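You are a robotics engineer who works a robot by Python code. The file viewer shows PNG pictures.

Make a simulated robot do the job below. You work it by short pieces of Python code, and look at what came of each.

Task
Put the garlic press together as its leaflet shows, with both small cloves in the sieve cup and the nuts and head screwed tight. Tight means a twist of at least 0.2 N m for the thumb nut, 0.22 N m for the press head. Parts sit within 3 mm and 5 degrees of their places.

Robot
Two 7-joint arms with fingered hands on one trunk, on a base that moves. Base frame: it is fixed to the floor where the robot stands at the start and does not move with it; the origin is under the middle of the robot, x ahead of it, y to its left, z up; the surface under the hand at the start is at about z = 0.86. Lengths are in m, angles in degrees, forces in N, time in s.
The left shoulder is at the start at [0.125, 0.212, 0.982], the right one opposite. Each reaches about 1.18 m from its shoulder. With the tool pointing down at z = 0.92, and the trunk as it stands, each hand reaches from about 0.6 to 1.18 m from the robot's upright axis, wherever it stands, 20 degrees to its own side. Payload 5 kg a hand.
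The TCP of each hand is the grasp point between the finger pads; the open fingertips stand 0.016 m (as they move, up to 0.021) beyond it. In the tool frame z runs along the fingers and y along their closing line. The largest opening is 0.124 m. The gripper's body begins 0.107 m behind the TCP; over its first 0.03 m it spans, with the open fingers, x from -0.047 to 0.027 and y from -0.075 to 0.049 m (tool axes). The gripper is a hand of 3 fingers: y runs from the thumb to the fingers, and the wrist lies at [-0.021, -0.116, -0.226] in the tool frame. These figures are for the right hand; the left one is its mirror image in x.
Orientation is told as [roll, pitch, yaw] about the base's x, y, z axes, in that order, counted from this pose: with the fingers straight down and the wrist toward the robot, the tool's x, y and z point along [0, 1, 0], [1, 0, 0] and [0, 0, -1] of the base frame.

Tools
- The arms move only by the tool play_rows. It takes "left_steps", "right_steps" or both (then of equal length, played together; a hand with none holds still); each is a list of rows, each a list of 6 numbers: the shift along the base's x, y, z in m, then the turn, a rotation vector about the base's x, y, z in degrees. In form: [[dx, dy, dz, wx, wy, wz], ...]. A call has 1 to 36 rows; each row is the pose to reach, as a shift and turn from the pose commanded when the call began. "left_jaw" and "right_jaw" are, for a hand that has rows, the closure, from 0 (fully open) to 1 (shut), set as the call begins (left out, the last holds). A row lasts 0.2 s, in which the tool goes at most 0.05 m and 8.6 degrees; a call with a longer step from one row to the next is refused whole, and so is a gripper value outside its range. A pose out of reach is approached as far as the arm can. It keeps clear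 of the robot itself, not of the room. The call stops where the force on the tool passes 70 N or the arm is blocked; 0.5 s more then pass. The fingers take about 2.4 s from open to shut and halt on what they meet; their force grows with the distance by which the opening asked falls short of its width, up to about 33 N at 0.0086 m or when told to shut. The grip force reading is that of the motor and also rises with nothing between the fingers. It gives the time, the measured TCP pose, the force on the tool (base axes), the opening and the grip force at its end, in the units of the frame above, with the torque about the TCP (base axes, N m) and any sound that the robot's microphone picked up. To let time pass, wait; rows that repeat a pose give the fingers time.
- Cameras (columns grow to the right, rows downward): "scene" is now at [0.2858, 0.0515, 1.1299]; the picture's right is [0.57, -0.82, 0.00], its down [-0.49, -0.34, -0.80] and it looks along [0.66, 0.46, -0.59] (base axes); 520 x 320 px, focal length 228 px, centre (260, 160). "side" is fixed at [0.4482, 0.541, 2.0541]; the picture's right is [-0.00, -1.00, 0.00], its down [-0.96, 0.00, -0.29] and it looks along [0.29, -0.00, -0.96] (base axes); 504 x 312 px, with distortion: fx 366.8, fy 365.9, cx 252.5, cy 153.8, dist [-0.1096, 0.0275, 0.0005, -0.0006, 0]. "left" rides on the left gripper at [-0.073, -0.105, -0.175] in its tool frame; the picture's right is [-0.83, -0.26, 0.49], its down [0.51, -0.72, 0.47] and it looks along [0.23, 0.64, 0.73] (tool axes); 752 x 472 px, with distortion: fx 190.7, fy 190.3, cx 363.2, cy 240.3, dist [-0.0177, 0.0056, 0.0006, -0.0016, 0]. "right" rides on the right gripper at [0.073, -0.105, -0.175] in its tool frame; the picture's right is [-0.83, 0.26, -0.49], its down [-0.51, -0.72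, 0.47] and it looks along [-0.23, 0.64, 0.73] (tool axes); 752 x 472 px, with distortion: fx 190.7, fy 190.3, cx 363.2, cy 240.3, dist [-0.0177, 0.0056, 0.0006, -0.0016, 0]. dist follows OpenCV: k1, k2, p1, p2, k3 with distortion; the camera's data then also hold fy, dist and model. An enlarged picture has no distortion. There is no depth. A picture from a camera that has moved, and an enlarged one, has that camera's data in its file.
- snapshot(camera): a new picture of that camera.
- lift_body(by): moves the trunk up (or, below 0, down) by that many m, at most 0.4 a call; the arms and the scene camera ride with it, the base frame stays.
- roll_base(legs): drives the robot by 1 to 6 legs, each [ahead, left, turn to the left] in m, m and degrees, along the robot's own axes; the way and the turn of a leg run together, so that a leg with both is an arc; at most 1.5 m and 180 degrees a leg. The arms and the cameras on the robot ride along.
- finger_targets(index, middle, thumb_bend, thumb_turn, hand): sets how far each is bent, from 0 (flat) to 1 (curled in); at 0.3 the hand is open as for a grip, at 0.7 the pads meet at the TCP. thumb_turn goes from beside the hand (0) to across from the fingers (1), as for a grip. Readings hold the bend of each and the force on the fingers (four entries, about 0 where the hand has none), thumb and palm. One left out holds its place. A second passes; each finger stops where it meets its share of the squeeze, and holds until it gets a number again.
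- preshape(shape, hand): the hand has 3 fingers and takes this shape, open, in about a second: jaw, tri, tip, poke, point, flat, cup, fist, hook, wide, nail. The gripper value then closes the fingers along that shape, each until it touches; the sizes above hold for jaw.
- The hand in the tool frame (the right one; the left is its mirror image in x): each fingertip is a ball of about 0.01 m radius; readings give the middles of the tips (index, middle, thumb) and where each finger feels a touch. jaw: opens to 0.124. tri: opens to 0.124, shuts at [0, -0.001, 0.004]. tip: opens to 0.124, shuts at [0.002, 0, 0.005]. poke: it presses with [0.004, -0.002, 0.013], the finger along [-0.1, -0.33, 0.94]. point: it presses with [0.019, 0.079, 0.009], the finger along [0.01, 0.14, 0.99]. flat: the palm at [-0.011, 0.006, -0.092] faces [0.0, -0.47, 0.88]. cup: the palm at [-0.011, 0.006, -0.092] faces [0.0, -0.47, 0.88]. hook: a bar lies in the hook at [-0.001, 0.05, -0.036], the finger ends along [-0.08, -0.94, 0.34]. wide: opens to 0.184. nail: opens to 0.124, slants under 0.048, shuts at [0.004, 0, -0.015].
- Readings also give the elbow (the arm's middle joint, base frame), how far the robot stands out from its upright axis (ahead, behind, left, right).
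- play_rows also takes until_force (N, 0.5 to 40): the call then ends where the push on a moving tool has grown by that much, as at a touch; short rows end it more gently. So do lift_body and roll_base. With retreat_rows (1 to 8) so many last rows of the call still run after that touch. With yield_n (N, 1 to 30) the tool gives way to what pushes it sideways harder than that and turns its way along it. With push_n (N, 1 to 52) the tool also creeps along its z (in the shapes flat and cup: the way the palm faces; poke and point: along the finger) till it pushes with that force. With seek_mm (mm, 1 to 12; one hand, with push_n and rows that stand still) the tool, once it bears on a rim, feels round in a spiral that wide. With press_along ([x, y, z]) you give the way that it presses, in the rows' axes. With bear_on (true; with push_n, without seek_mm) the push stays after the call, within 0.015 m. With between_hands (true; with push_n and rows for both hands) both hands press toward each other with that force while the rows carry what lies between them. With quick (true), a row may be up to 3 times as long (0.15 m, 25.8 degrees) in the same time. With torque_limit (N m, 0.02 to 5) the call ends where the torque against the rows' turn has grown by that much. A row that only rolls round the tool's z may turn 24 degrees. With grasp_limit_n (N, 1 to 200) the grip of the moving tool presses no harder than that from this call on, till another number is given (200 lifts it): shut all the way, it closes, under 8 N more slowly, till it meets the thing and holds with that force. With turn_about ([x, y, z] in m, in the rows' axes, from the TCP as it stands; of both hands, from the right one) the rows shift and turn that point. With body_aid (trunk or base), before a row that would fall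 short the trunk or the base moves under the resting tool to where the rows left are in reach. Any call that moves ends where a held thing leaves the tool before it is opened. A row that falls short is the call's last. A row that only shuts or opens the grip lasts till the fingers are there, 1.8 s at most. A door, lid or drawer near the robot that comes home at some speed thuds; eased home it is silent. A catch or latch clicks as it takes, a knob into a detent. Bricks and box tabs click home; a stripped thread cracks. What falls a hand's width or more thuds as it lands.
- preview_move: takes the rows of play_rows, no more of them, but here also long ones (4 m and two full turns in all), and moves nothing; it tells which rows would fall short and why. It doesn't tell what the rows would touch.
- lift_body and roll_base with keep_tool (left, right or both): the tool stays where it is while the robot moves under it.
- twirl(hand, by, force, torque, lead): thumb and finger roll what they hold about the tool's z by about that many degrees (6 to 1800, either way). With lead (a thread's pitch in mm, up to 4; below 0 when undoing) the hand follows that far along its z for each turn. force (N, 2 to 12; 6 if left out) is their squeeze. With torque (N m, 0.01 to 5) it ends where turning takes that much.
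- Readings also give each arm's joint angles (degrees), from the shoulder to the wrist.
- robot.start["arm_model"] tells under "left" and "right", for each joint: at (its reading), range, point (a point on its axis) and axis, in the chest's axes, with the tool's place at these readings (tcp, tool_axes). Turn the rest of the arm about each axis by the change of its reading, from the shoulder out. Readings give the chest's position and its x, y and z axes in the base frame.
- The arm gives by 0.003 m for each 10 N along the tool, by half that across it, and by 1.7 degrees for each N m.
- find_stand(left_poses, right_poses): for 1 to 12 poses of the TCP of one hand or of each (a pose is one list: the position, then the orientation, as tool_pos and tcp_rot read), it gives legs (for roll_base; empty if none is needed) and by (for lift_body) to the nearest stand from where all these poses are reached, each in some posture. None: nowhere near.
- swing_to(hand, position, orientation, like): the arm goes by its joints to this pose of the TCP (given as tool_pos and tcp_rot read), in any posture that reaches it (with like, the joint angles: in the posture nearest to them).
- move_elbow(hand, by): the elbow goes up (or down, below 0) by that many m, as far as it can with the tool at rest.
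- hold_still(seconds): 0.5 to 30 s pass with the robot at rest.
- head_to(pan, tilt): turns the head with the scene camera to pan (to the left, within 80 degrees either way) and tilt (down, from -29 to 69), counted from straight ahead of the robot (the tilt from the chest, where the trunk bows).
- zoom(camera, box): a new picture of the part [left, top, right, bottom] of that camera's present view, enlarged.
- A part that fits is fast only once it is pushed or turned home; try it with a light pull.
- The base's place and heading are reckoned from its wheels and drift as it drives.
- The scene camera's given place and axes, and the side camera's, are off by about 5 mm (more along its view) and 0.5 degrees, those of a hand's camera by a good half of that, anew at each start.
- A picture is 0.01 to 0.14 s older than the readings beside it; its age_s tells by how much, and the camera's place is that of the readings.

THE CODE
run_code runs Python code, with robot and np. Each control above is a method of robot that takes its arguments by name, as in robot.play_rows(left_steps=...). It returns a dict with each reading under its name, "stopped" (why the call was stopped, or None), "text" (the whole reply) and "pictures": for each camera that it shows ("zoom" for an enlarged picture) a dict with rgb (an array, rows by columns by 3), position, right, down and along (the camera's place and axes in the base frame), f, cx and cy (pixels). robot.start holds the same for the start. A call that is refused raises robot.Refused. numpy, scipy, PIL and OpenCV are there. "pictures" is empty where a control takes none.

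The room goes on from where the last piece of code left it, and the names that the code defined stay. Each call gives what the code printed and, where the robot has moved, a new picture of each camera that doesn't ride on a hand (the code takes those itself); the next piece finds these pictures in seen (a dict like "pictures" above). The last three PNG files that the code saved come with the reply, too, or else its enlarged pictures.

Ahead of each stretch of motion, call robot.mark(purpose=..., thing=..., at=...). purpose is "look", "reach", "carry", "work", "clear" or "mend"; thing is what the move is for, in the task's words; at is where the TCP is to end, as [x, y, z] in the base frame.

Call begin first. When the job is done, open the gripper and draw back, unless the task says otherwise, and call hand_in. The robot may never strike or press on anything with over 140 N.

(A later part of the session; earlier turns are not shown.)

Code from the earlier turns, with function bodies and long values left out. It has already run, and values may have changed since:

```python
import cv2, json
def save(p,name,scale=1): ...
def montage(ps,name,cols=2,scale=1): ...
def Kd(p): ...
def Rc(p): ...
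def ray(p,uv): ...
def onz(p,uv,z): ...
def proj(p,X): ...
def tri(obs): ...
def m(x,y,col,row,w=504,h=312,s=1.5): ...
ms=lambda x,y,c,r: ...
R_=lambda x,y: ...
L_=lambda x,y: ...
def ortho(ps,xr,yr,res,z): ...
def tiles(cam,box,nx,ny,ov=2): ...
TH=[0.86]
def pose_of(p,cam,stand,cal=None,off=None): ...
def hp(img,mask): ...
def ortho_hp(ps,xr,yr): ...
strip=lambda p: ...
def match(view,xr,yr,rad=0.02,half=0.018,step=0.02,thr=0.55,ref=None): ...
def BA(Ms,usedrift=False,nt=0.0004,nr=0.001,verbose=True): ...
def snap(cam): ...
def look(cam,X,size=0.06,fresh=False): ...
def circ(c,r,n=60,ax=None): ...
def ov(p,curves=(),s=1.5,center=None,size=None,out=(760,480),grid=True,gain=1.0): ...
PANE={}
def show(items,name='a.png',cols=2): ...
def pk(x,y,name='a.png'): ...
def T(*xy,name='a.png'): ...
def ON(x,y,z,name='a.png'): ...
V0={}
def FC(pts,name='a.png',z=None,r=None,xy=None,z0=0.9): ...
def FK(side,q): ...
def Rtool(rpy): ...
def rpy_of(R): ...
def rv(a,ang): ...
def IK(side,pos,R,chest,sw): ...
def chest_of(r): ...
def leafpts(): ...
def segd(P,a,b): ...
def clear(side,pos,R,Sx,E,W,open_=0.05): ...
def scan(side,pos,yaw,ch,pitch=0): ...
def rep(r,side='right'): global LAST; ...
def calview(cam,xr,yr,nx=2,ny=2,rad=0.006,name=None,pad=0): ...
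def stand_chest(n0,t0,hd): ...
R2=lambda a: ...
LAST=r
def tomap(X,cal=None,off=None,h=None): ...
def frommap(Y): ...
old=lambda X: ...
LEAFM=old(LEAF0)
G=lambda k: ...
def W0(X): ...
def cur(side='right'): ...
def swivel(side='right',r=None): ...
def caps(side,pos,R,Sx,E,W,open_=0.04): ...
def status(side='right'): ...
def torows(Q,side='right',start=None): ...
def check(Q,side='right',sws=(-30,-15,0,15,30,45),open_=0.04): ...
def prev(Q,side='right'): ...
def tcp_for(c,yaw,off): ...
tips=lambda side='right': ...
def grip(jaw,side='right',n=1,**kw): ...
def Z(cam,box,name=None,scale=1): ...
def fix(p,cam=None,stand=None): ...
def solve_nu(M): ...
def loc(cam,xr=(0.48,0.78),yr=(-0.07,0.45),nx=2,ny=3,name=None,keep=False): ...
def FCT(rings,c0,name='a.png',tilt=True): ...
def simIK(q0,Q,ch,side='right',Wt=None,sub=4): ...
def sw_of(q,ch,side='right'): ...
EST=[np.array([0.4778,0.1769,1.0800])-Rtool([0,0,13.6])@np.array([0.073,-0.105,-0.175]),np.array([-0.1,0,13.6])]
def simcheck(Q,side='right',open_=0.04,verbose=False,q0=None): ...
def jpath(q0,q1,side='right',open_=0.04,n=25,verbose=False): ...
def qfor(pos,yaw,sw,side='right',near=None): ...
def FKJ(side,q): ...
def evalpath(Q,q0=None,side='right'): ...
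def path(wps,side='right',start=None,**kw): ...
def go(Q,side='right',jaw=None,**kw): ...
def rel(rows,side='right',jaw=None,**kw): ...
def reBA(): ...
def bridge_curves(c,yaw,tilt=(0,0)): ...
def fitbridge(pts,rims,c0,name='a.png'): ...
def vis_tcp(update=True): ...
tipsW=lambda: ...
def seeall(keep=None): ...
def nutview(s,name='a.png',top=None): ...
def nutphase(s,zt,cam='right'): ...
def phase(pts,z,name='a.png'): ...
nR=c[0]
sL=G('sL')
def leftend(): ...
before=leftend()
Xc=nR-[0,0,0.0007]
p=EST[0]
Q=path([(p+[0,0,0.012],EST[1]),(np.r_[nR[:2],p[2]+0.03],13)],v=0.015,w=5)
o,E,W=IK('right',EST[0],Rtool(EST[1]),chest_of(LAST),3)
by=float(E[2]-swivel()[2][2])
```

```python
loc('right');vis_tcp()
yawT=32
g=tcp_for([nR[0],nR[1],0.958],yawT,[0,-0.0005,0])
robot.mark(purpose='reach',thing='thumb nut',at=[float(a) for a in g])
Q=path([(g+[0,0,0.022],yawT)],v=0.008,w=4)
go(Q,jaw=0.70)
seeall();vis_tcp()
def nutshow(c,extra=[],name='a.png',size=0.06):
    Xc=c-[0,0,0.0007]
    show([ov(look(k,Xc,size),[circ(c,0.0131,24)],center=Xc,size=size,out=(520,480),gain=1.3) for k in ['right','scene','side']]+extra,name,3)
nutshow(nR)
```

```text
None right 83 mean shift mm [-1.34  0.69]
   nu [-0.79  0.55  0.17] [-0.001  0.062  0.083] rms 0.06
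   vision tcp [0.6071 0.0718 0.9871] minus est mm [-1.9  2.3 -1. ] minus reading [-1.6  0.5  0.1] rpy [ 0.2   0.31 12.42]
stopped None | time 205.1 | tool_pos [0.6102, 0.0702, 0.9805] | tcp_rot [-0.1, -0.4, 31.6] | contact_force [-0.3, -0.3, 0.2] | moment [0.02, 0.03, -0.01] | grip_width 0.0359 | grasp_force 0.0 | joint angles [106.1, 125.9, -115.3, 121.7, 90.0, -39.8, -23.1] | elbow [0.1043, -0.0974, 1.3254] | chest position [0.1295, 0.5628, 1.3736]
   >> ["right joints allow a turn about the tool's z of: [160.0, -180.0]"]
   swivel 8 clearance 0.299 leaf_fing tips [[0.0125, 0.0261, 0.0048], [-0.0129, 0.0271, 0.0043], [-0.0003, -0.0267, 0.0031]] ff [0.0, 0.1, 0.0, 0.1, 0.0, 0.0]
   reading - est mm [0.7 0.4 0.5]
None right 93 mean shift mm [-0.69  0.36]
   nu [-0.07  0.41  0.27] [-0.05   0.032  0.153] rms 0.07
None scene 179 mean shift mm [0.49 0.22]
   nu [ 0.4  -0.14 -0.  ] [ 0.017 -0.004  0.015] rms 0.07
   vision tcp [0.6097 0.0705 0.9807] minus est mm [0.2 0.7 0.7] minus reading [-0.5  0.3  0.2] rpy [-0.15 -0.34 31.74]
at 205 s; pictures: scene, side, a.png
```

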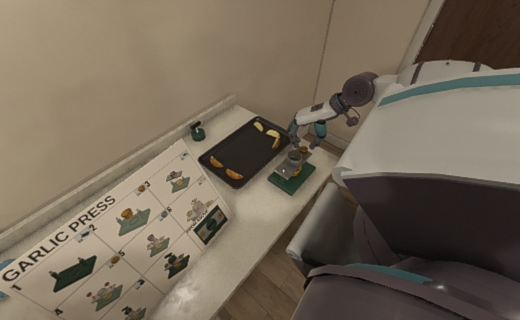

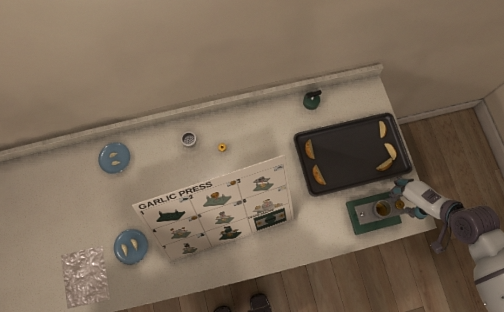

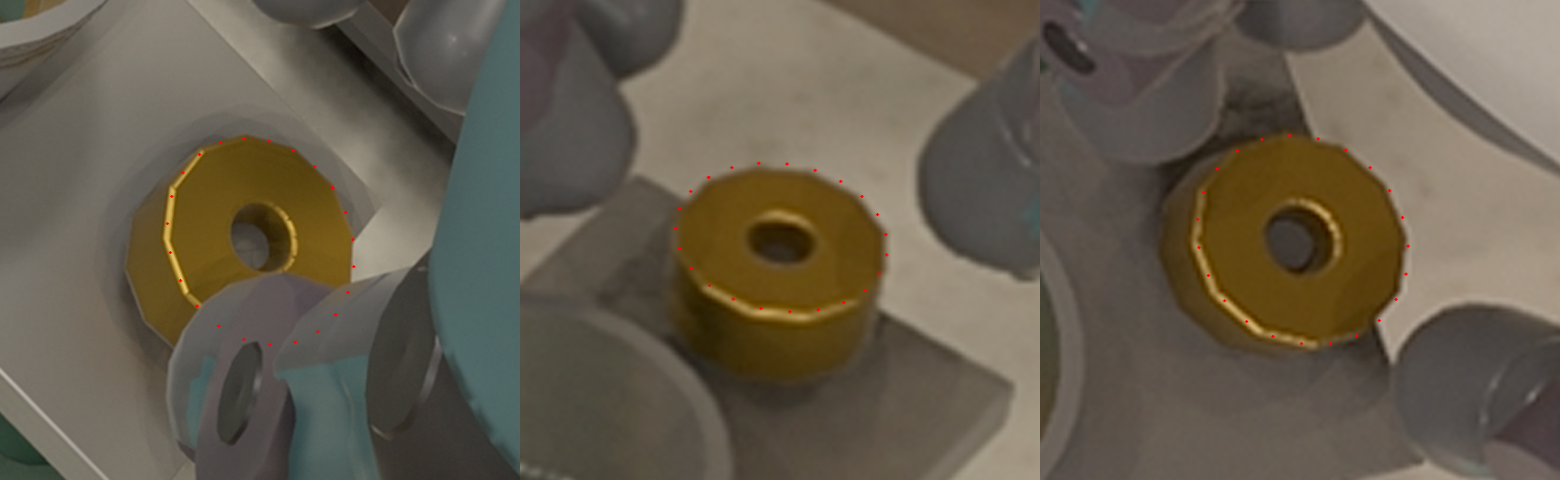

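```python
from scipy.ndimage import map_coordinates
from scipy.optimize import minimize
def autophase(c,cam='right',p=None):
    p=p or look(cam,c,0.045);q=fix(p);im=cv2.GaussianBlur(np.asarray(p['rgb']).astype('f4'),(0,0),1.0);im=np.log(im+10)
    s=np.linspace(-0.85,0.85,9)
    def score(x):
        a=np.radians(x[0]+30*np.arange(12))[:,None];ap=x[3]*1e-3
        n=np.stack([np.cos(a),np.sin(a)],-1);t=np.stack([-np.sin(a),np.cos(a)],-1)
        P=(c[:2]+x[1:3]*1e-3+n*ap+t*(s[None,:,None]*ap*0.268)).reshape(-1,2);N=np.repeat(n,9,1).reshape(-1,2)
        f=lambda P:(lambda uv:np.stack([map_coordinates(im[...,k],[uv[:,1],uv[:,0]],order=1,mode='nearest') for k in range(3)],-1))(proj(q,np.c_[P,np.full(len(P),c[2])]))
        d=np.linalg.norm(f(P+N*0.00015)-f(P-N*0.00015),axis=1); return -np.sqrt(d).mean()
    cand=sorted([(score(np.array([ph,dx,dy,12.7])),ph,dx,dy) for ph in range(0,30,3) for dx in(-0.6,-0.3,0,0.3,0.6) for dy in (-0.6,-0.3,0,0.3,0.6)])[:4]
    best=min([minimize(score,[ph,dx,dy,12.7],method='Nelder-Mead',options=dict(initial_simplex=np.array([ph,dx,dy,12.7])+np.r_[np.zeros((1,4)),np.diag([2,.15,.15,.1])],xatol=0.02,fatol=1e-4)) for _,ph,dx,dy in cand],key=lambda r:r.fun)
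    print('   flats at %.1f'%(best.x[0]%30),'centre shift',best.x[1:3].round(2),'apothem',best.x[3].round(2),'score',round(best.fun,3));return best.x[0]%30
phase([(199,152),(172,187),(166,238),(185,296),(245,136),(293,151),(333,188),(353,240)],nR[2]);autophase(nR)
autophase(nR,p=PANE['n0'][0][0])
g=tcp_for([nR[0],nR[1],0.958],yawT,[0,-0.0005,0])
go(path([(g,yawT)],v=0.01))
robot.mark(purpose='work',thing='thumb nut',at=[float(a) for a in g])
r=grip(1.0,grasp_limit_n=28);print(r.get('right_touch'))
seeall();vis_tcp(False);autophase(nR)
nutshow(nR)
```

```text
centre [0.6089 0.0695 0.9563 0.0133] flat normals 15.0
   flats at 15.6 centre shift [0.21 0.07] apothem 12.52 score -0.545
   flats at 3.5 centre shift [0.08 0.01] apothem 12.42 score -0.515
stopped None | time 206.3 | tool_pos [0.6097, 0.0693, 0.9572] | tcp_rot [-0.3, 0.1, 32.2] | contact_force [-0.2, -0.2, -0.1] | moment [-0.01, 0.0, 0.02] | grip_width 0.0382 | grasp_force 0.0 | joint angles [106.6, 124.9, -118.5, 120.4, 89.0, -37.9, -23.9] | elbow [0.1093, -0.0994, 1.3225] | chest position [0.1294, 0.5626, 1.3738]
   >> ["right joints allow a turn about the tool's z of: [160.0, -180.0]"]
   swivel 9 clearance 0.296 leaf_fing tips [[0.0118, 0.0277, 0.0051], [-0.0126, 0.0272, 0.0053], [0.0003, -0.0297, 0.0032]] ff [0.0, 0.0, 0.0, 0.0, 0.1, 0.0]
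   reading - est mm [ 0.2 -0.5 -0.8]
stopped None | time 207.8 | tool_pos [0.6096, 0.0674, 0.9576] | tcp_rot [-0.3, 0.1, 32.2] | contact_force [-0.5, -0.1, -0.5] | moment [0.01, 0.0, 0.03] | grip_width 0.0171 | grasp_force 18.2 | joint angles [106.6, 125.0, -118.5, 120.3, 89.1, -37.9, -24.2] | elbow [0.1098, -0.0987, 1.3218] | chest position [0.1297, 0.5627, 1.3738]
   >> ["right joints allow a turn about the tool's z of: [160.0, -180.0]"]
   swivel 9 clearance 0.302 leaf_fing tips [[0.0123, 0.0169, 0.0047], [-0.0127, 0.016, 0.0052], [-0.0006, -0.02, 0.0034]] ff [4.5, 6.7, 0.1, 0.0, 11.2, 0.0]
[[0.0063, 0.0123, 0.0056], [-0.0082, 0.0107, 0.0041], [0.0006, -0.0117, 0.003]]
None right 88 mean shift mm [-0.39  1.69]
   nu [-0.49  1.76  0.87] [-0.08   0.007  0.009] rms 0.07
None scene 181 mean shift mm [0.44 0.35]
   nu [ 0.38 -0.02 -0.  ] [ 0.016 -0.001  0.017] rms 0.06
   vision tcp [0.6091 0.0688 0.9579] minus est mm [-0.3 -1.  -0.1] minus reading [-0.5  1.4  0.3] rpy [-0.32  0.1  32.24]
   flats at 15.2 centre shift [-0.02  0.  ] apothem 12.41 score -0.505
at 208 s; pictures: scene, side, a.png
```

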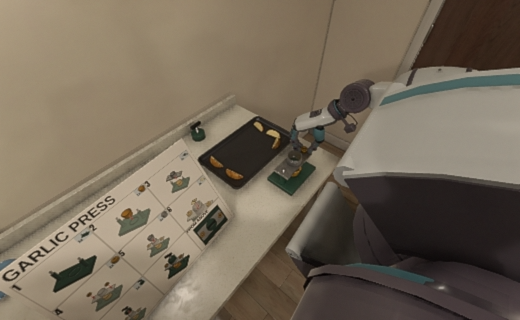

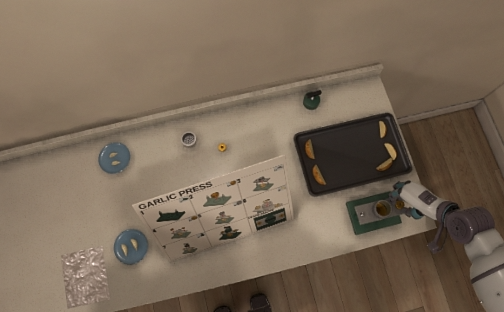

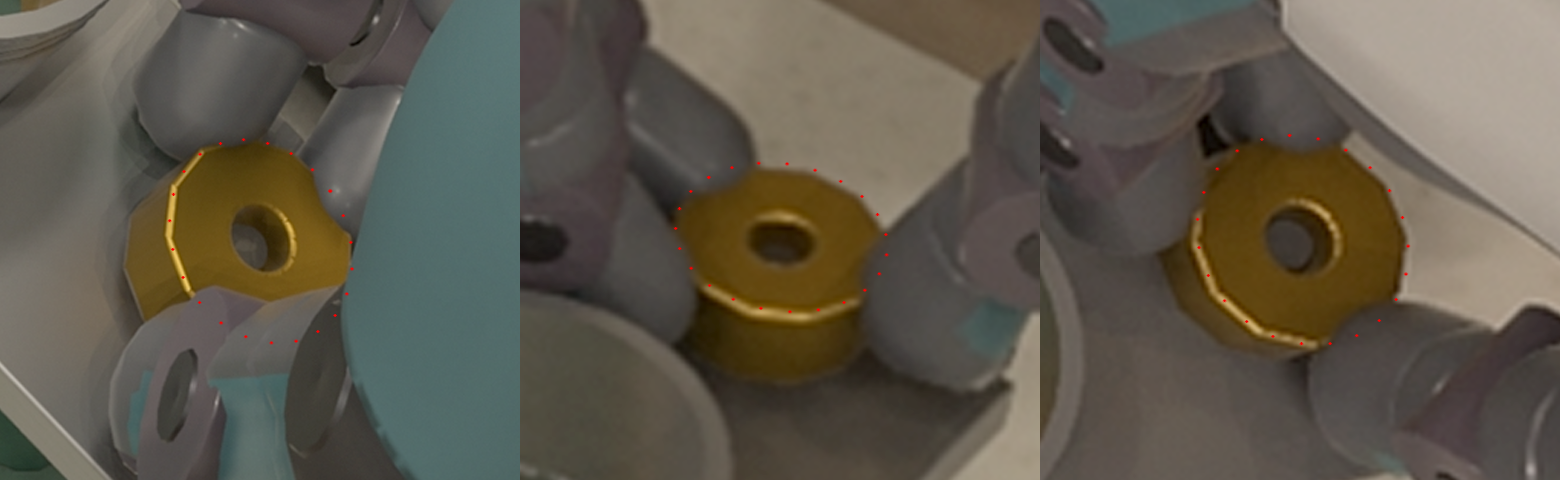

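```python
def turn(deg,c,step=2,lim=0.28,**kw):
    n=int(np.ceil(abs(deg)/step));p=EST[0].copy();rows=[]
    for k in range(1,n+1):
        a=-deg*k/n;d=rv([0,0,1],np.radians(a))@(p-c)+c-p;rows.append([d[0],d[1],0,0,0,a])
    r=rel(rows,torque_limit=lim,**kw)
    F=np.array(r['right_contact_force']);d=c-cur()[0];print('   torque on the tool about the axis',round(r['right_moment'][2]-(d[0]*F[1]-d[1]*F[0]),3),'touch',r.get('right_touch'));return r
turn(16,EST[0]+Rtool(EST[1])@[0,-0.0005,0])
seeall();vis_tcp(False);autophase(nR)
nutshow(nR)
```

```text
stopped stopped in row 8 (right hand): the torque grew by the amount asked; the commanded pose is now the measured one | time 210.9 | tool_pos [0.6086, 0.0676, 0.9566] | tcp_rot [0.1, 0.0, 19.2] | contact_force [-1.1, -0.7, -0.4] | moment [0.01, 0.0, 0.27] | grip_width 0.0159 | grasp_force 28.0 | joint angles [106.8, 126.5, -119.5, 123.9, 72.8, -36.4, -0.1] | elbow [0.0975, -0.0966, 1.322] | chest position [0.1294, 0.5625, 1.3738]
   >> ["right joints allow a turn about the tool's z of: [140.0, -190.0]", 'stopped in row 8 (right hand): the torque grew by the amount asked; the commanded pose is now the measured one']
   swivel 9 clearance 0.306 leaf_fing tips [[0.0133, 0.0152, 0.0047], [-0.0127, 0.016, 0.0052], [-0.0027, -0.02, 0.0031]] ff [14.9, 13.8, 0.0, 0.1, 27.0, 0.0]
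   moved mm [-1.   0.2 -1. ]
   torque on the tool about the axis 0.268 touch [[0.0081, 0.012, 0.0049], [-0.0098, 0.0098, 0.0049], [0.0001, -0.0132, 0.0031]]
None right 88 mean shift mm [-0.11 -0.42]
   nu [ 0.19 -0.04  0.86] [-0.121  0.058  0.042] rms 0.06
None scene 181 mean shift mm [0.39 0.37]
   nu [ 0.32 -0.06 -0.05] [ 0.019 -0.005  0.017] rms 0.06
   vision tcp [0.6085 0.0694 0.9573] minus est mm [-0.1  1.8  0.7] minus reading [-0.1  1.8  0.7] rpy [ 0.09  0.02 19.3 ]
   flats at 14.3 centre shift [ 0.14 -0.01] apothem 12.57 score -0.508
at 211 s; pictures: scene, side, a.png
```

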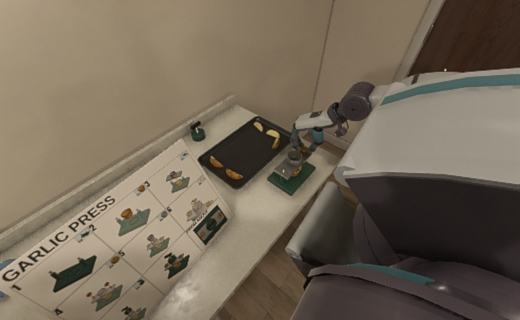

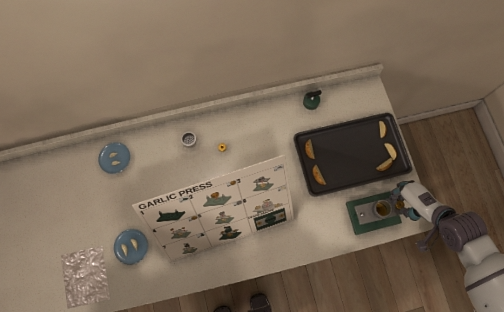

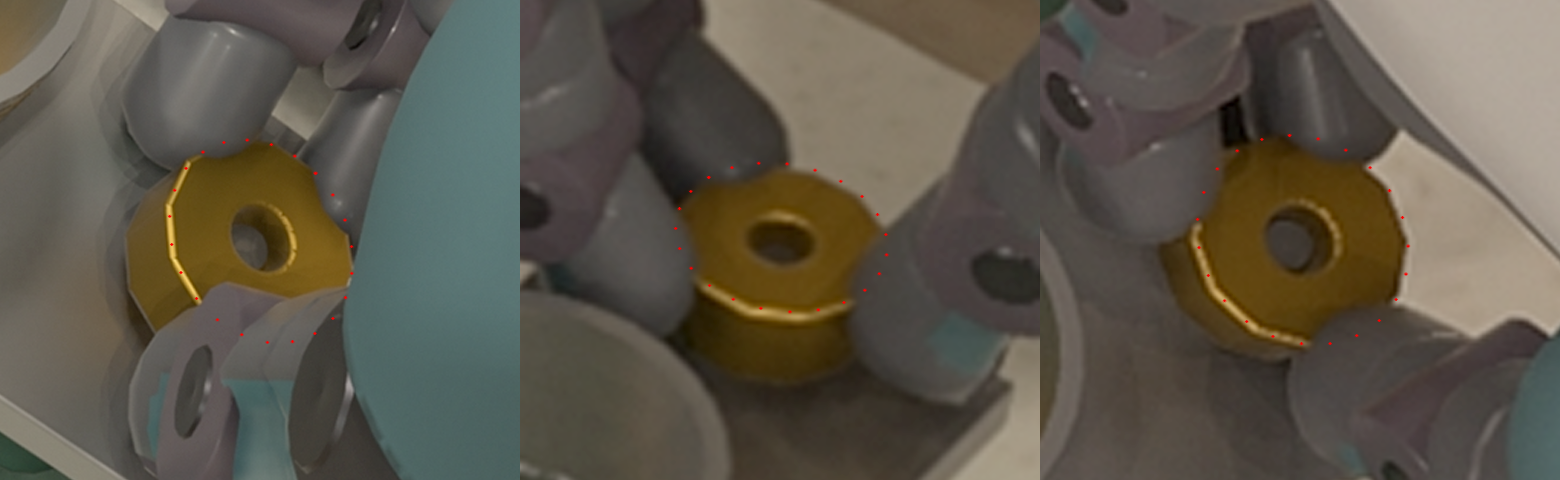

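```python
turn(3,EST[0]+Rtool(EST[1])@[0,-0.0005,0],step=1,lim=0.12)
loc('right');autophase(nR)
show([ov(look('right',nR,0.06),center=nR,size=0.06,out=(400,300),gain=1.3)],'a.png',1)
```

```text
stopped None | time 211.7 | tool_pos [0.6087, 0.0675, 0.9565] | tcp_rot [0.0, -0.2, 16.5] | contact_force [-0.4, -1.6, -0.7] | moment [-0.01, -0.02, 0.4] | grip_width 0.0159 | grasp_force 28.4 | joint angles [107.6, 127.0, -120.0, 124.6, 69.0, -37.0, 5.1] | elbow [0.0935, -0.097, 1.3136] | chest position [0.1294, 0.5627, 1.3738]
   >> ["right joints allow a turn about the tool's z of: [140.0, -190.0]"]
   swivel 8 clearance 0.307 leaf_fing tips [[0.0133, 0.0152, 0.0047], [-0.0127, 0.016, 0.0052], [-0.0025, -0.0203, 0.0025]] ff [15.6, 13.7, 0.1, 0.0, 28.3, 0.1]
   moved mm [ 0.1 -0.1 -0.1]
   torque on the tool about the axis 0.399 touch [[0.0082, 0.0119, 0.0048], [-0.01, 0.01, 0.0051], [0.0002, -0.0125, 0.0031]]
None right 86 mean shift mm [-1.91 -0.97]
   nu [-1.41 -1.1  -0.1 ] [0.026 0.07  0.044] rms 0.05
   flats at 12.7 centre shift [ 0.08 -0.01] apothem 12.55 score -0.507
at 212 s; pictures: scene, side, a.png
```

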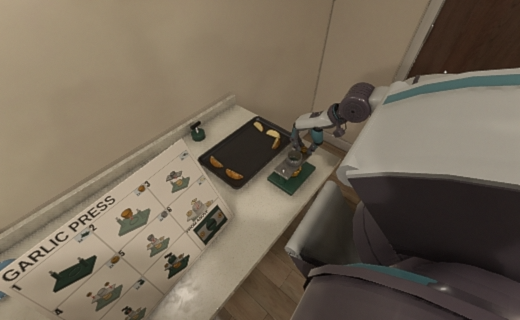

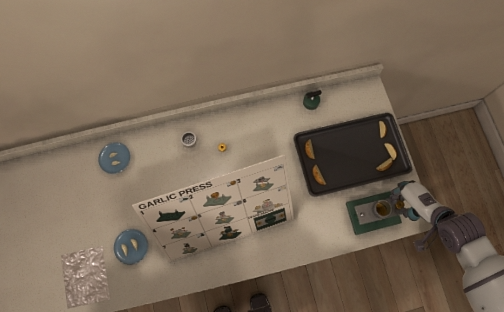

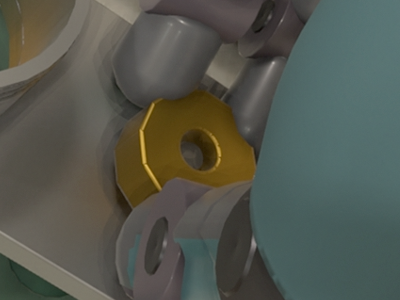

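```python
robot.mark(purpose='clear',thing='thumb nut',at=[float(a) for a in EST[0]+[0,0,0.05]])
grip(0.68)
loc('right');vis_tcp();autophase(nR)
n2=G('nut2');print(n2)
fl2=autophase(n2,p=V0['bridge'][2])
p=EST[0]
for yw in (100,108,116):
    hov=np.r_[n2[:2],TH[0]+0.075]
    Q=path([(p+[0,0,0.05],EST[1]),([0.72,0.15,1.05],32),([0.875,0.38,1.08],82),(hov+[0.015,-0.04,0.07],yw-3),(hov,yw)]);print(yw);qs=simcheck(Q)
    check([np.r_[n2[:2],0.877,0,0,yw]],sws=(10,20,30),open_=0.025)
show([ov(look('right',nR,0.06),center=nR,size=0.06,out=(400,300),gain=1.3)],'a.png',1)
```

```text
stopped None | time 213.3 | tool_pos [0.6089, 0.0677, 0.9566] | tcp_rot [0.2, -0.1, 15.3] | contact_force [0.8, 0.5, -0.4] | moment [0.02, 0.0, 0.0] | grip_width 0.0395 | grasp_force 0.1 | joint angles [108.0, 127.2, -120.2, 124.9, 67.6, -37.3, 6.9] | elbow [0.0977, -0.0944, 1.3128] | chest position [0.1295, 0.5627, 1.3738]
   >> ["right joints allow a turn about the tool's z of: [140.0, -190.0]"]
   swivel 8 clearance 0.305 leaf_fing tips [[0.0119, 0.0295, 0.0046], [-0.0121, 0.0292, 0.005], [0.0, -0.0314, 0.0043]] ff [0.0, 0.1, 0.0, 0.1, 0.0, 0.1]
None right 86 mean shift mm [0.13 1.19]
   nu [ 0.72  1.56 -0.8 ] [0.016 0.06  0.022] rms 0.06
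   vision tcp [0.6087 0.0695 0.9573] minus est mm [0.1 1.9 0.7] minus reading [-0.2  1.8  0.7] rpy [ 0.08 -0.1  15.45]
   flats at 12.8 centre shift [-0.43  0.36] apothem 12.84 score -0.659
[0.8231 0.6243 0.8766]
   flats at 0.1 centre shift [0.15 0.13] apothem 13.02 score -0.397
100
rows 22 sw [7, 6, 4, 3, 3, 3, 3, 4, 5, 6, 8, 9, 10, 10, 11, 12, 13, 13, 14, 15, 15, 15] 
  min clear 0.035 leaf_cam row 22 margins [ 59.  19.  28.  17.  42.  62. 115.] min|q6| 38.0 max step [3. 6. 5. 4. 6. 3. 8.] end [  95.   47. -110.   91.  120.  -41.  -57.]
  sw 10 min clear 0.013 leaf_barrel at row 1/1; end 0.013; rows w/o IK 0
  sw 20 min clear 0.021 leaf_barrel at row 1/1; end 0.021; rows w/o IK 0
  sw 30 min clear 0.030 leaf_barrel at row 1/1; end 0.030; rows w/o IK 0
108
rows 22 sw [7, 6, 4, 3, 3, 3, 3, 4, 5, 6, 8, 9, 9, 10, 11, 11, 12, 13, 13, 14, 14, 14] 
  min clear 0.051 leaf_cam row 22 margins [ 59.  19.  28.  17.  39.  61. 105.] min|q6| 38.0 max step [3. 6. 5. 4. 6. 3. 8.] end [  94.   45. -108.   88.  124.  -47.  -67.]
  sw 10 min clear 0.020 leaf_barrel at row 1/1; end 0.020; rows w/o IK 0
  sw 20 min clear 0.029 leaf_barrel at row 1/1; end 0.029; rows w/o IK 0
  sw 30 min clear 0.038 leaf_barrel at row 1/1; end 0.038; rows w/o IK 0
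116
rows 22 sw [7, 6, 4, 3, 3, 3, 3, 4, 5, 6, 8, 9, 9, 10, 11, 11, 12, 12, 13, 13, 14, 14] 
  min clear 0.059 leaf_barrel row 22 margins [59. 19. 28. 17. 37. 58. 96.] min|q6| 38.0 max step [3. 6. 5. 4. 6. 3. 8.] end [  94.   44. -107.   85.  126.  -53.  -76.]
  sw 10 min clear 0.024 leaf_barrel at row 1/1; end 0.024; rows w/o IK 0
  sw 20 min clear 0.035 leaf_barrel at row 1/1; end 0.035; rows w/o IK 0
  sw 30 min clear 0.045 leaf_barrel at row 1/1; end 0.045; rows w/o IK 0
at 213 s; pictures: scene, side, a.png
```

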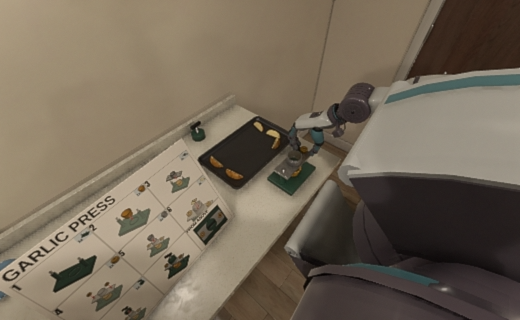

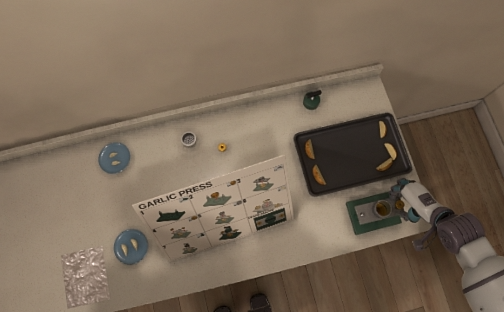

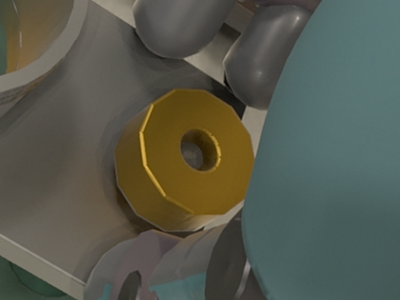

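```python
yawN=120;hov=np.r_[n2[:2],TH[0]+0.075];best=[]
for a in ([0.70,0.17,1.04],[0.72,0.15,1.05],[0.69,0.2,1.05]):
    for y1 in (15,25):
        for y2 in (60,75):
            Q=path([(p+[0,0,0.05],EST[1]),(a,y1),([0.875,0.38,1.07],y2),(hov+[0.015,-0.04,0.08],yawN-6),(hov,yawN)]);e=evalpath(Q);best.append((round(e['sw']),round(e['cl'],3),round(e['mg']),round(e['q6']),round(e['st']),e['n'],a,y1,y2))
for b in sorted(best)[::-1][:6]:print(b)
```

```text
(14, np.float64(0.062), 15, 38, 11, 24, [0.7, 0.17, 1.04], 15, 75)
(14, np.float64(0.062), 12, 38, 12, 25, [0.69, 0.2, 1.05], 15, 75)
(13, np.float64(0.062), 16, 38, 10, 23, [0.7, 0.17, 1.04], 25, 75)
(13, np.float64(0.061), 17, 38, 9, 23, [0.72, 0.15, 1.05], 25, 75)
(13, np.float64(0.061), 16, 38, 10, 24, [0.72, 0.15, 1.05], 15, 75)
(13, np.float64(0.061), 15, 38, 11, 24, [0.7, 0.17, 1.04], 15, 60)
at 213 s; pictures: none, as the robot has not moved
```

```python
Q=path([(p+[0,0,0.05],EST[1]),([0.71,0.16,1.045],22),([0.875,0.38,1.07],75),(hov+[0.015,-0.04,0.08],yawN-6),(hov,yawN)])
robot.mark(purpose='reach',thing='second thumb nut',at=[float(n2[0]),float(n2[1]),0.878])
go(Q)
r=robot.preshape(shape='tip',hand='right');rep(r)
Q=path([(hov-[0,0,0.03],yawN)],v=0.005);simcheck(Q);go(Q,jaw=0.66)
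loc('right',(0.68,0.98),(0.42,0.9),name='n2hover',keep=True);vis_tcp()
for c in ['left','side','scene']:snap(c)
simcheck(path([(np.r_[n2[:2],0.878],yawN)]),open_=0.02)
X=n2+[0,0,0.01];Lc=frommap(LEAFM)
show([ov(look(c,X,0.08),[circ(n2,0.0131,24)]+[[t] for t in tipsW()],center=X,size=0.08,out=(520,480),gain=1.3) for c in ['right','left','side']]+[ov(look('scene',Lc[0],0.45),out=(520,480))],'a.png',4)
```

```text
stopped None | time 218.2 | tool_pos [0.8233, 0.6231, 0.9349] | tcp_rot [0.2, 0.3, 119.7] | contact_force [-0.4, 0.5, 0.8] | moment [0.01, -0.02, 0.01] | grip_width 0.0395 | grasp_force 0.0 | joint angles [92.3, 43.1, -105.0, 83.5, 125.7, -56.3, -78.2] | elbow [0.6593, 0.1964, 1.3142] | chest position [0.1296, 0.5627, 1.3736]
   >> ["right joints allow a turn about the tool's z of: [40.0, -120.0]"]
   swivel 12 clearance 0.059 leaf_barrel tips [[0.0119, 0.0295, 0.0046], [-0.0119, 0.0293, 0.0049], [0.0, -0.0314, 0.0043]] ff [0.0, 0.0, 0.0, 0.0, 0.0, 0.0]
   reading - est mm [ 0.2 -1.2 -0.4]
stopped None | time 219.1 | tool_pos [0.8233, 0.623, 0.9348] | tcp_rot [0.1, 0.3, 119.7] | contact_force [0.5, -0.3, 0.9] | moment [0.0, -0.04, 0.0] | grip_width 0.1193 | grasp_force 0.0 | joint angles [92.4, 43.2, -105.0, 83.5, 125.6, -56.2, -78.2] | elbow [0.6621, 0.1952, 1.3153] | chest position [0.1298, 0.5628, 1.3736]
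rows 9 sw [12, 12, 12, 12, 12, 12, 12, 13, 13] 
  min clear 0.043 leaf_barrel row 9 margins [78. 65. 42. 61. 38. 59. 91.] min|q6| 55.0 max step [0. 0. 0. 0. 0. 0. 0.] end [  90.   42. -105.   81.  126.  -55.  -81.]
stopped None | time 222.8 | tool_pos [0.8244, 0.6244, 0.9051] | tcp_rot [0.1, 0.2, 120.2] | contact_force [0.3, 0.2, 0.1] | moment [-0.01, 0.0, -0.01] | grip_width 0.0416 | grasp_force 0.1 | joint angles [89.8, 41.9, -105.3, 81.1, 125.8, -55.2, -80.8] | elbow [0.6595, 0.2038, 1.3004] | chest position [0.1295, 0.5631, 1.3728]
   >> ["right joints allow a turn about the tool's z of: [40.0, -120.0]"]
   swivel 13 clearance 0.042 leaf_barrel tips [[0.0012, 0.0314, 0.0049], [-0.0138, -0.0039, -0.0568], [0.0002, -0.0319, 0.004]] ff [0.0, 0.1, 0.1, 0.0, 0.0, 0.0]
   reading - est mm [ 1.3  0.1 -0.2]
n2hover right 84 mean shift mm [0.36 0.72]
   nu [-0.19  0.66 -0.06] [ 0.023 -0.104 -0.045] rms 0.08
   vision tcp [0.8242 0.6246 0.9051] minus est mm [ 1.1  0.3 -0.2] minus reading [-0.2  0.2  0. ] rpy [ -0.04   0.21 120.17]
rows 2 sw [13, 13] 
  min clear 0.030 leaf_barrel row 2 margins [81. 64. 42. 64. 38. 60. 90.] min|q6| 54.0 max step [1. 0. 0. 1. 0. 1. 1.] end [  88.   41. -105.   79.  126.  -54.  -82.]
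at 223 s; pictures: scene, side
```

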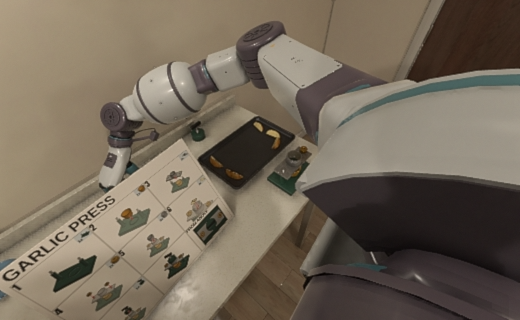

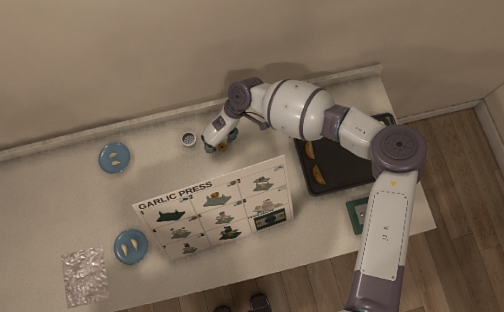

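```python
show([ov(look(c,X,0.08),[circ(n2,0.0131,24)]+[[t] for t in tipsW()],center=X,size=0.08,out=(520,480),gain=1.3) for c in ['right','left','side']],'a.png',3)
autophase(n2)
```

```text
flats at 29.6 centre shift [ 0.23 -0.5 ] apothem 12.92 score -0.519
at 223 s; pictures: a.png
```

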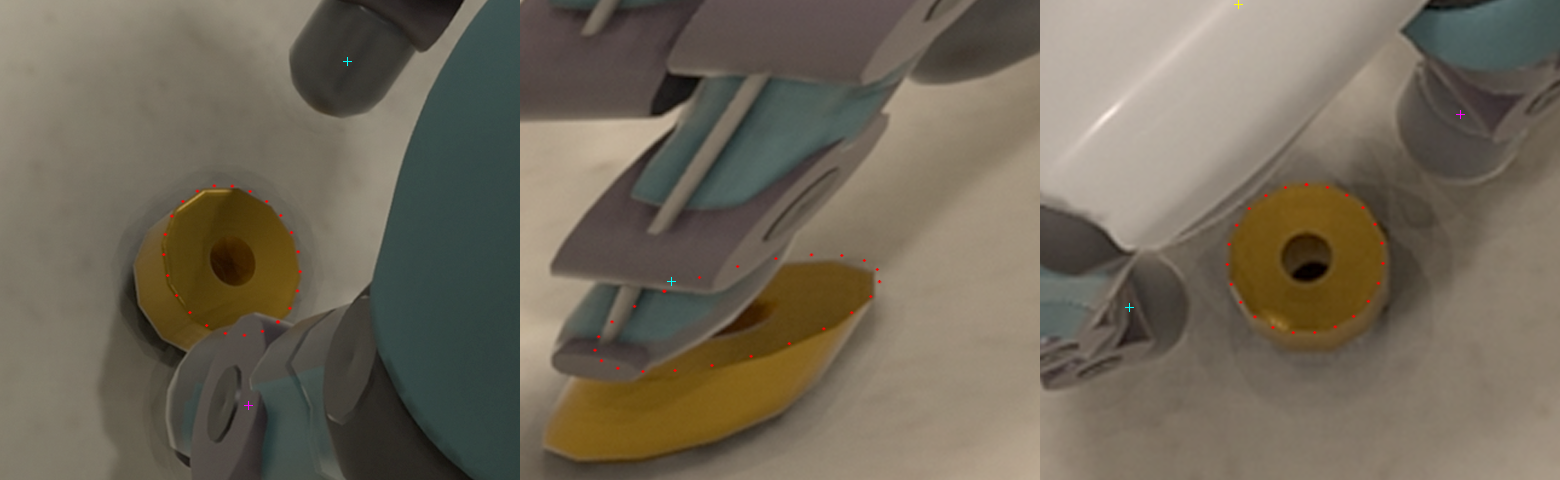

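```python
g=tcp_for([n2[0]+0.0002,n2[1]-0.0003,TH[0]+0.0178],yawN,[0.0012,0,0])
go(path([(g,yawN)],v=0.012))
r=grip(1.0,grasp_limit_n=10);print(r.get('right_touch'))
loc('right',(0.68,0.98),(0.42,0.9),name='n2grasp',keep=True);vis_tcp();autophase(n2)
loc('scene',(0.48,1.1),(-0.07,0.6),2,2);snap('side')
sL=G('sL')
show([ov(look('right',n2,0.06),[circ(n2,0.0131,24)],center=n2,size=0.06,out=(520,480),gain=1.3)]+[ov(look(c,sL,0.06),[[sL]],center=sL,size=0.05,out=(520,480),gain=1.3) for c in ['scene','side']],'a.png',3)
```

```text
stopped None | time 224.1 | tool_pos [0.824, 0.6247, 0.8769] | tcp_rot [0.1, 0.1, 119.8] | contact_force [0.0, -0.8, -0.1] | moment [0.01, -0.01, -0.02] | grip_width 0.0416 | grasp_force 0.0 | joint angles [87.8, 41.0, -105.5, 79.4, 125.9, -53.9, -82.1] | elbow [0.6633, 0.2099, 1.2863] | chest position [0.1295, 0.5631, 1.3728]
   >> ["right joints allow a turn about the tool's z of: [40.0, -120.0]"]
   swivel 13 clearance 0.029 leaf_barrel tips [[0.0012, 0.0314, 0.0049], [-0.0138, -0.0039, -0.0568], [0.0002, -0.0319, 0.004]] ff [0.1, 0.0, 0.0, 0.0, 0.0, 0.0]
   reading - est mm [-0.3  0.1 -1.2]
stopped None | time 225.8 | tool_pos [0.8241, 0.6246, 0.8771] | tcp_rot [0.1, 0.1, 119.8] | contact_force [0.0, 0.1, 0.6] | moment [-0.02, 0.02, 0.0] | grip_width 0.0238 | grasp_force 8.9 | joint angles [87.8, 41.1, -105.5, 79.4, 125.8, -53.8, -82.1] | elbow [0.6588, 0.2102, 1.283] | chest position [0.1295, 0.5631, 1.3728]
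   >> ["right joints allow a turn about the tool's z of: [40.0, -120.0]"]
   swivel 13 clearance 0.029 leaf_barrel tips [[0.0021, 0.0216, 0.0053], [-0.0122, -0.0037, -0.0626], [0.0004, -0.0198, 0.0028]] ff [6.7, 0.0, 0.0, 0.0, 7.0, 0.1]
[[-0.0007, 0.0146, 0.0052], None, [-0.001, -0.0117, 0.0038]]
n2grasp right 79 mean shift mm [0.28 0.88]
   nu [ 0.18  0.97 -0.77] [ 0.074 -0.003 -0.038] rms 0.08
   vision tcp [0.8235 0.6247 0.8777] minus est mm [-0.8  0.  -0.4] minus reading [-0.6  0.1  0.6] rpy [ -0.01   0.19 119.72]
   flats at 28.7 centre shift [-1.14  2.  ] apothem 12.41 score -0.462
None scene 157 mean shift mm [0.53 0.28]
   nu [ 0.48  0.03 -0.06] [ 0.006 -0.002  0.016] rms 0.07
at 226 s; pictures: scene, side, a.png
```

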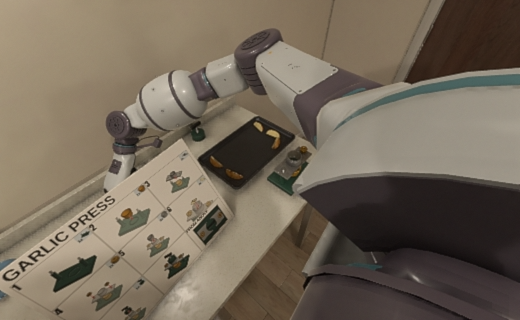

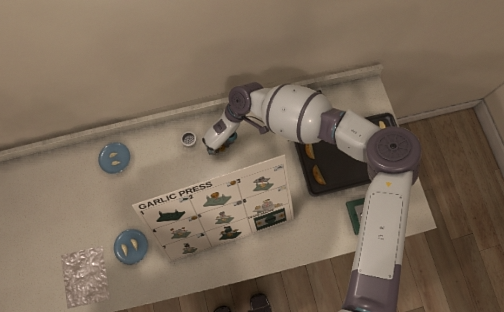

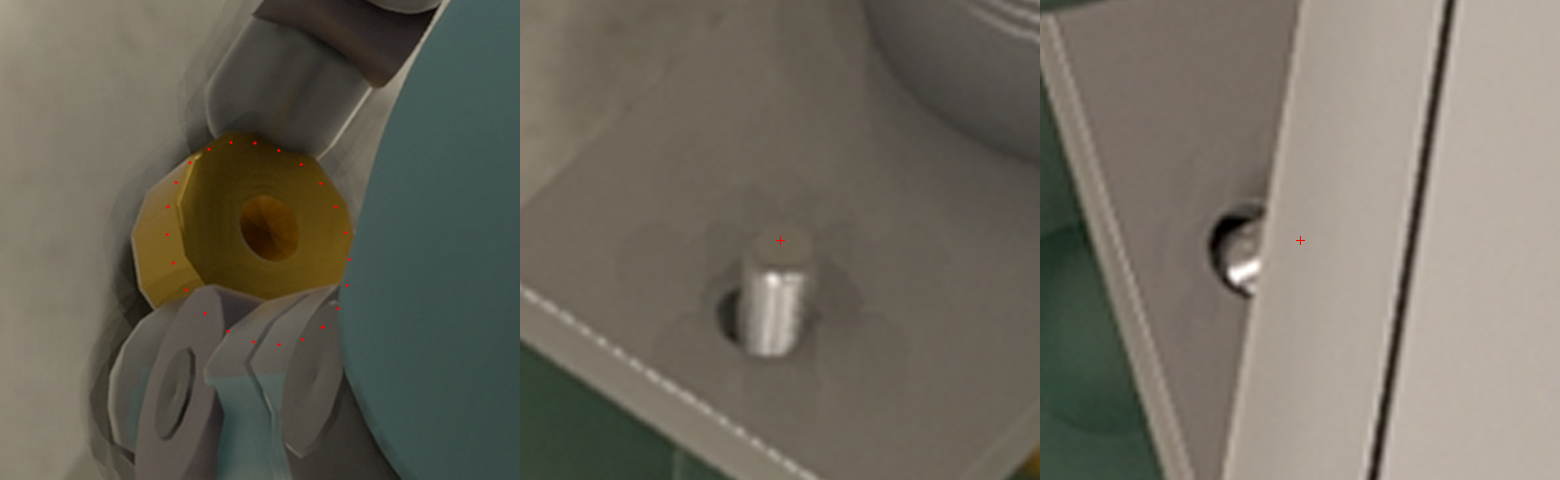

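```python
nt_=ON(269,228,n2[2]);nut_t=Rtool(EST[1]).T@(nt_-EST[0]);print(nut_t)
yawL=35;p=EST[0]
hov=tcp_for(sL+[0,0,0.0160+0.005],yawL,nut_t)
Q=path([(p+[0.002,0,0.07],yawN),([0.87,0.40,1.06],90),([0.71,0.22,1.05],48),(hov+[0.008,0.002,0.035],yawL+1),(hov,yawL)]);simcheck(Q,open_=0.015)
robot.mark(purpose='carry',thing='second thumb nut',at=[float(a) for a in hov-[0,0,0.013]])
go(np.r_[Q,Q[-1:]])
seeall('n2place');vis_tcp()
X=EST[0]+Rtool(EST[1])@nut_t;Xc=X-[0,0,0.012]
show([ov(look(c,Xc,0.06),[circ(X,0.0131,24),[sL]],center=Xc,size=0.06,out=(520,480),gain=1.3) for c in ['right','scene','side']],'a.png',3)
```

```text
[-0.0001  0.0021  0.0011]
rows 21 sw [13, 13, 12, 12, 11, 11, 11, 10, 10, 10, 9, 8, 7, 6, 5, 5, 5, 6, 8, 10, 11] 
  min clear 0.034 leaf_barrel row 1 margins [63. 25. 29.  9. 37. 57. 90.] min|q6| 36.0 max step [3. 6. 4. 5. 6. 3. 8.] end [ 102.  122. -118.  134.   71.  -36.   -2.]
stopped None | time 230.7 | tool_pos [0.5824, 0.1839, 0.9751] | tcp_rot [0.2, -0.2, 35.2] | contact_force [0.1, 0.7, -0.1] | moment [0.03, 0.0, 0.03] | grip_width 0.0238 | grasp_force 4.3 | joint angles [102.2, 122.1, -118.2, 134.3, 71.8, -35.6, -2.4] | elbow [0.1309, -0.1036, 1.3427] | chest position [0.1317, 0.5621, 1.3715]
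   >> ["right joints allow a turn about the tool's z of: [40.0, -200.0]"]
   swivel 11 clearance 0.189 leaf_fing tips [[0.0021, 0.0216, 0.0053], [-0.0114, -0.0024, -0.0703], [0.0013, -0.0204, 0.0036]] ff [3.4, 0.1, 0.0, 0.0, 3.6, 0.0]
   reading - est mm [ 1.5 -1.5  0.8]
n2place right 92 mean shift mm [0.96 1.25]
   nu [ 0.61  1.44 -0.29] [-0.058 -0.108  0.096] rms 0.09
None scene 167 mean shift mm [0.42 0.19]
   nu [ 0.34 -0.07  0.  ] [ 0.01  -0.002  0.014] rms 0.07
   vision tcp [0.5819 0.185  0.9746] minus est mm [ 1.  -0.4  0.3] minus reading [-0.5  1.1 -0.5] rpy [ 0.06 -0.19 35.14]
at 231 s; pictures: scene, side, a.png
```

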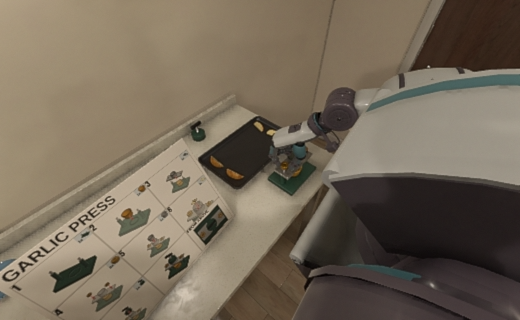

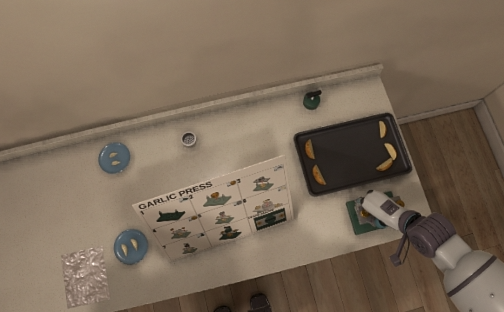

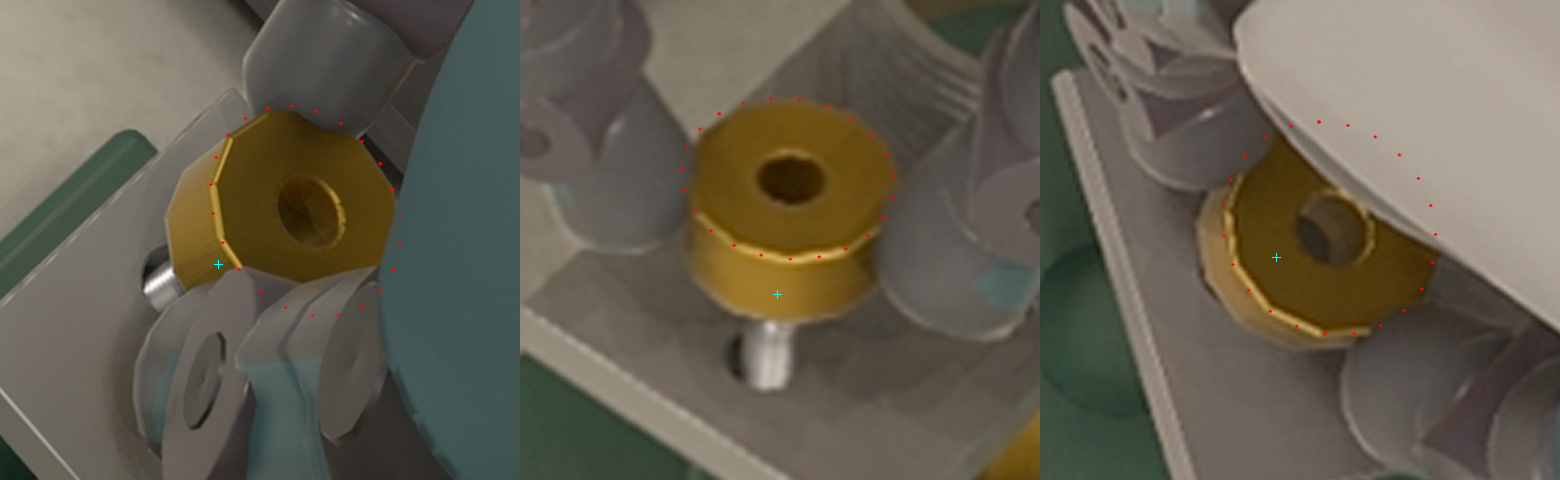

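```python
top=[(230,137),(215,184),(219,234),(240,269),(265,113),(394,196),(695,213),(730,244),(780,259),(835,257),(875,231),(895,160),(872,126),(828,105),(780,101),(733,113),(700,143),(1228,217),(1237,267),(1270,309),(1318,333),(1370,332),(1240,173),(1437,262),(1420,298)]
bot=[(184,170),(166,216),(171,265),(187,291),(688,268),(718,304),(768,322),(822,321),(868,297),(1199,232),(1207,285),(1245,329),(1300,351),(1212,197)]
x=FCT([(top,0,0.0131),(bot,-0.0123,0.0131)],X);c=T((311,212),(791,178),(1335,228));print(c)
ax=np.array([x[3],x[4],1]);print('stud - nut bottom',(sL-(x[:3]-0.0157*ax))*1000,'stud - top',(sL-c[0])*1000)
```

```text
centre [0.5833 0.1856 0.9733] lean x,y deg [1.94 1.4 ] radii [0.02 0.02] rms 0.31
(array([0.5836, 0.1854, 0.9733]), array([0.21, 0.26, 0.17]))
stud - nut bottom [-0.1509  1.2297 -5.4894] stud - top [ -0.9666   1.0627 -21.1404]
at 231 s; pictures: none, as the robot has not moved
```

```python
dx,dy=-0.0004,0.0012
z0=EST[0][2]
rel([[dx,dy,z] for z in (-0.002,-0.004,-0.006,-0.008,-0.010,-0.0115,-0.013,-0.014,-0.015,-0.016)],until_force=2.0)
seeall();vis_tcp();print('down',(z0-EST[0][2])*1000)
X=np.r_[sL[:2],0.9733-(z0-EST[0][2])]
nutshow(X)
```

```text
stopped stopped in row 10 (right hand): the force on the tool changed by as much as was asked; the commanded pose now lies on the row's line, as far along as the tool got | time 233.2 | tool_pos [0.5802, 0.1871, 0.9618] | tcp_rot [0.2, -0.2, 35.2] | contact_force [0.1, 0.4, 0.2] | moment [0.0, -0.01, -0.01] | grip_width 0.0239 | grasp_force 4.4 | joint angles [102.9, 121.6, -120.8, 133.7, 69.7, -34.4, -1.5] | elbow [0.1362, -0.1026, 1.3403] | chest position [0.1313, 0.5619, 1.3719]
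   >> ["right joints allow a turn about the tool's z of: [40.0, -200.0]", "stopped in row 10 (right hand): the force on the tool changed by as much as was asked; the commanded pose now lies on the row's line, as far along as the tool got"]
   swivel 12 clearance 0.183 leaf_fing tips [[0.0021, 0.0216, 0.0053], [-0.0115, -0.0028, -0.0683], [0.0008, -0.0211, 0.0034]] ff [3.4, 0.1, 0.0, 0.1, 3.4, 0.0]
   moved mm [ -2.2   3.2 -13.3]
None right 93 mean shift mm [ 0.26 -0.95]
   nu [ 0.23 -0.21 -0.35] [-0.089 -0.027 -0.055] rms 0.07
None scene 170 mean shift mm [0.51 0.3 ]
   nu [ 0.49 -0.08 -0.01] [ 0.017 -0.001  0.016] rms 0.06
   vision tcp [0.5806 0.1863 0.9612] minus est mm [ 0.4 -0.8 -0.6] minus reading [ 0.4 -0.8 -0.6] rpy [ 0.07 -0.22 35.14]
down 13.41249076341211
at 233 s; pictures: scene, side, a.png
```

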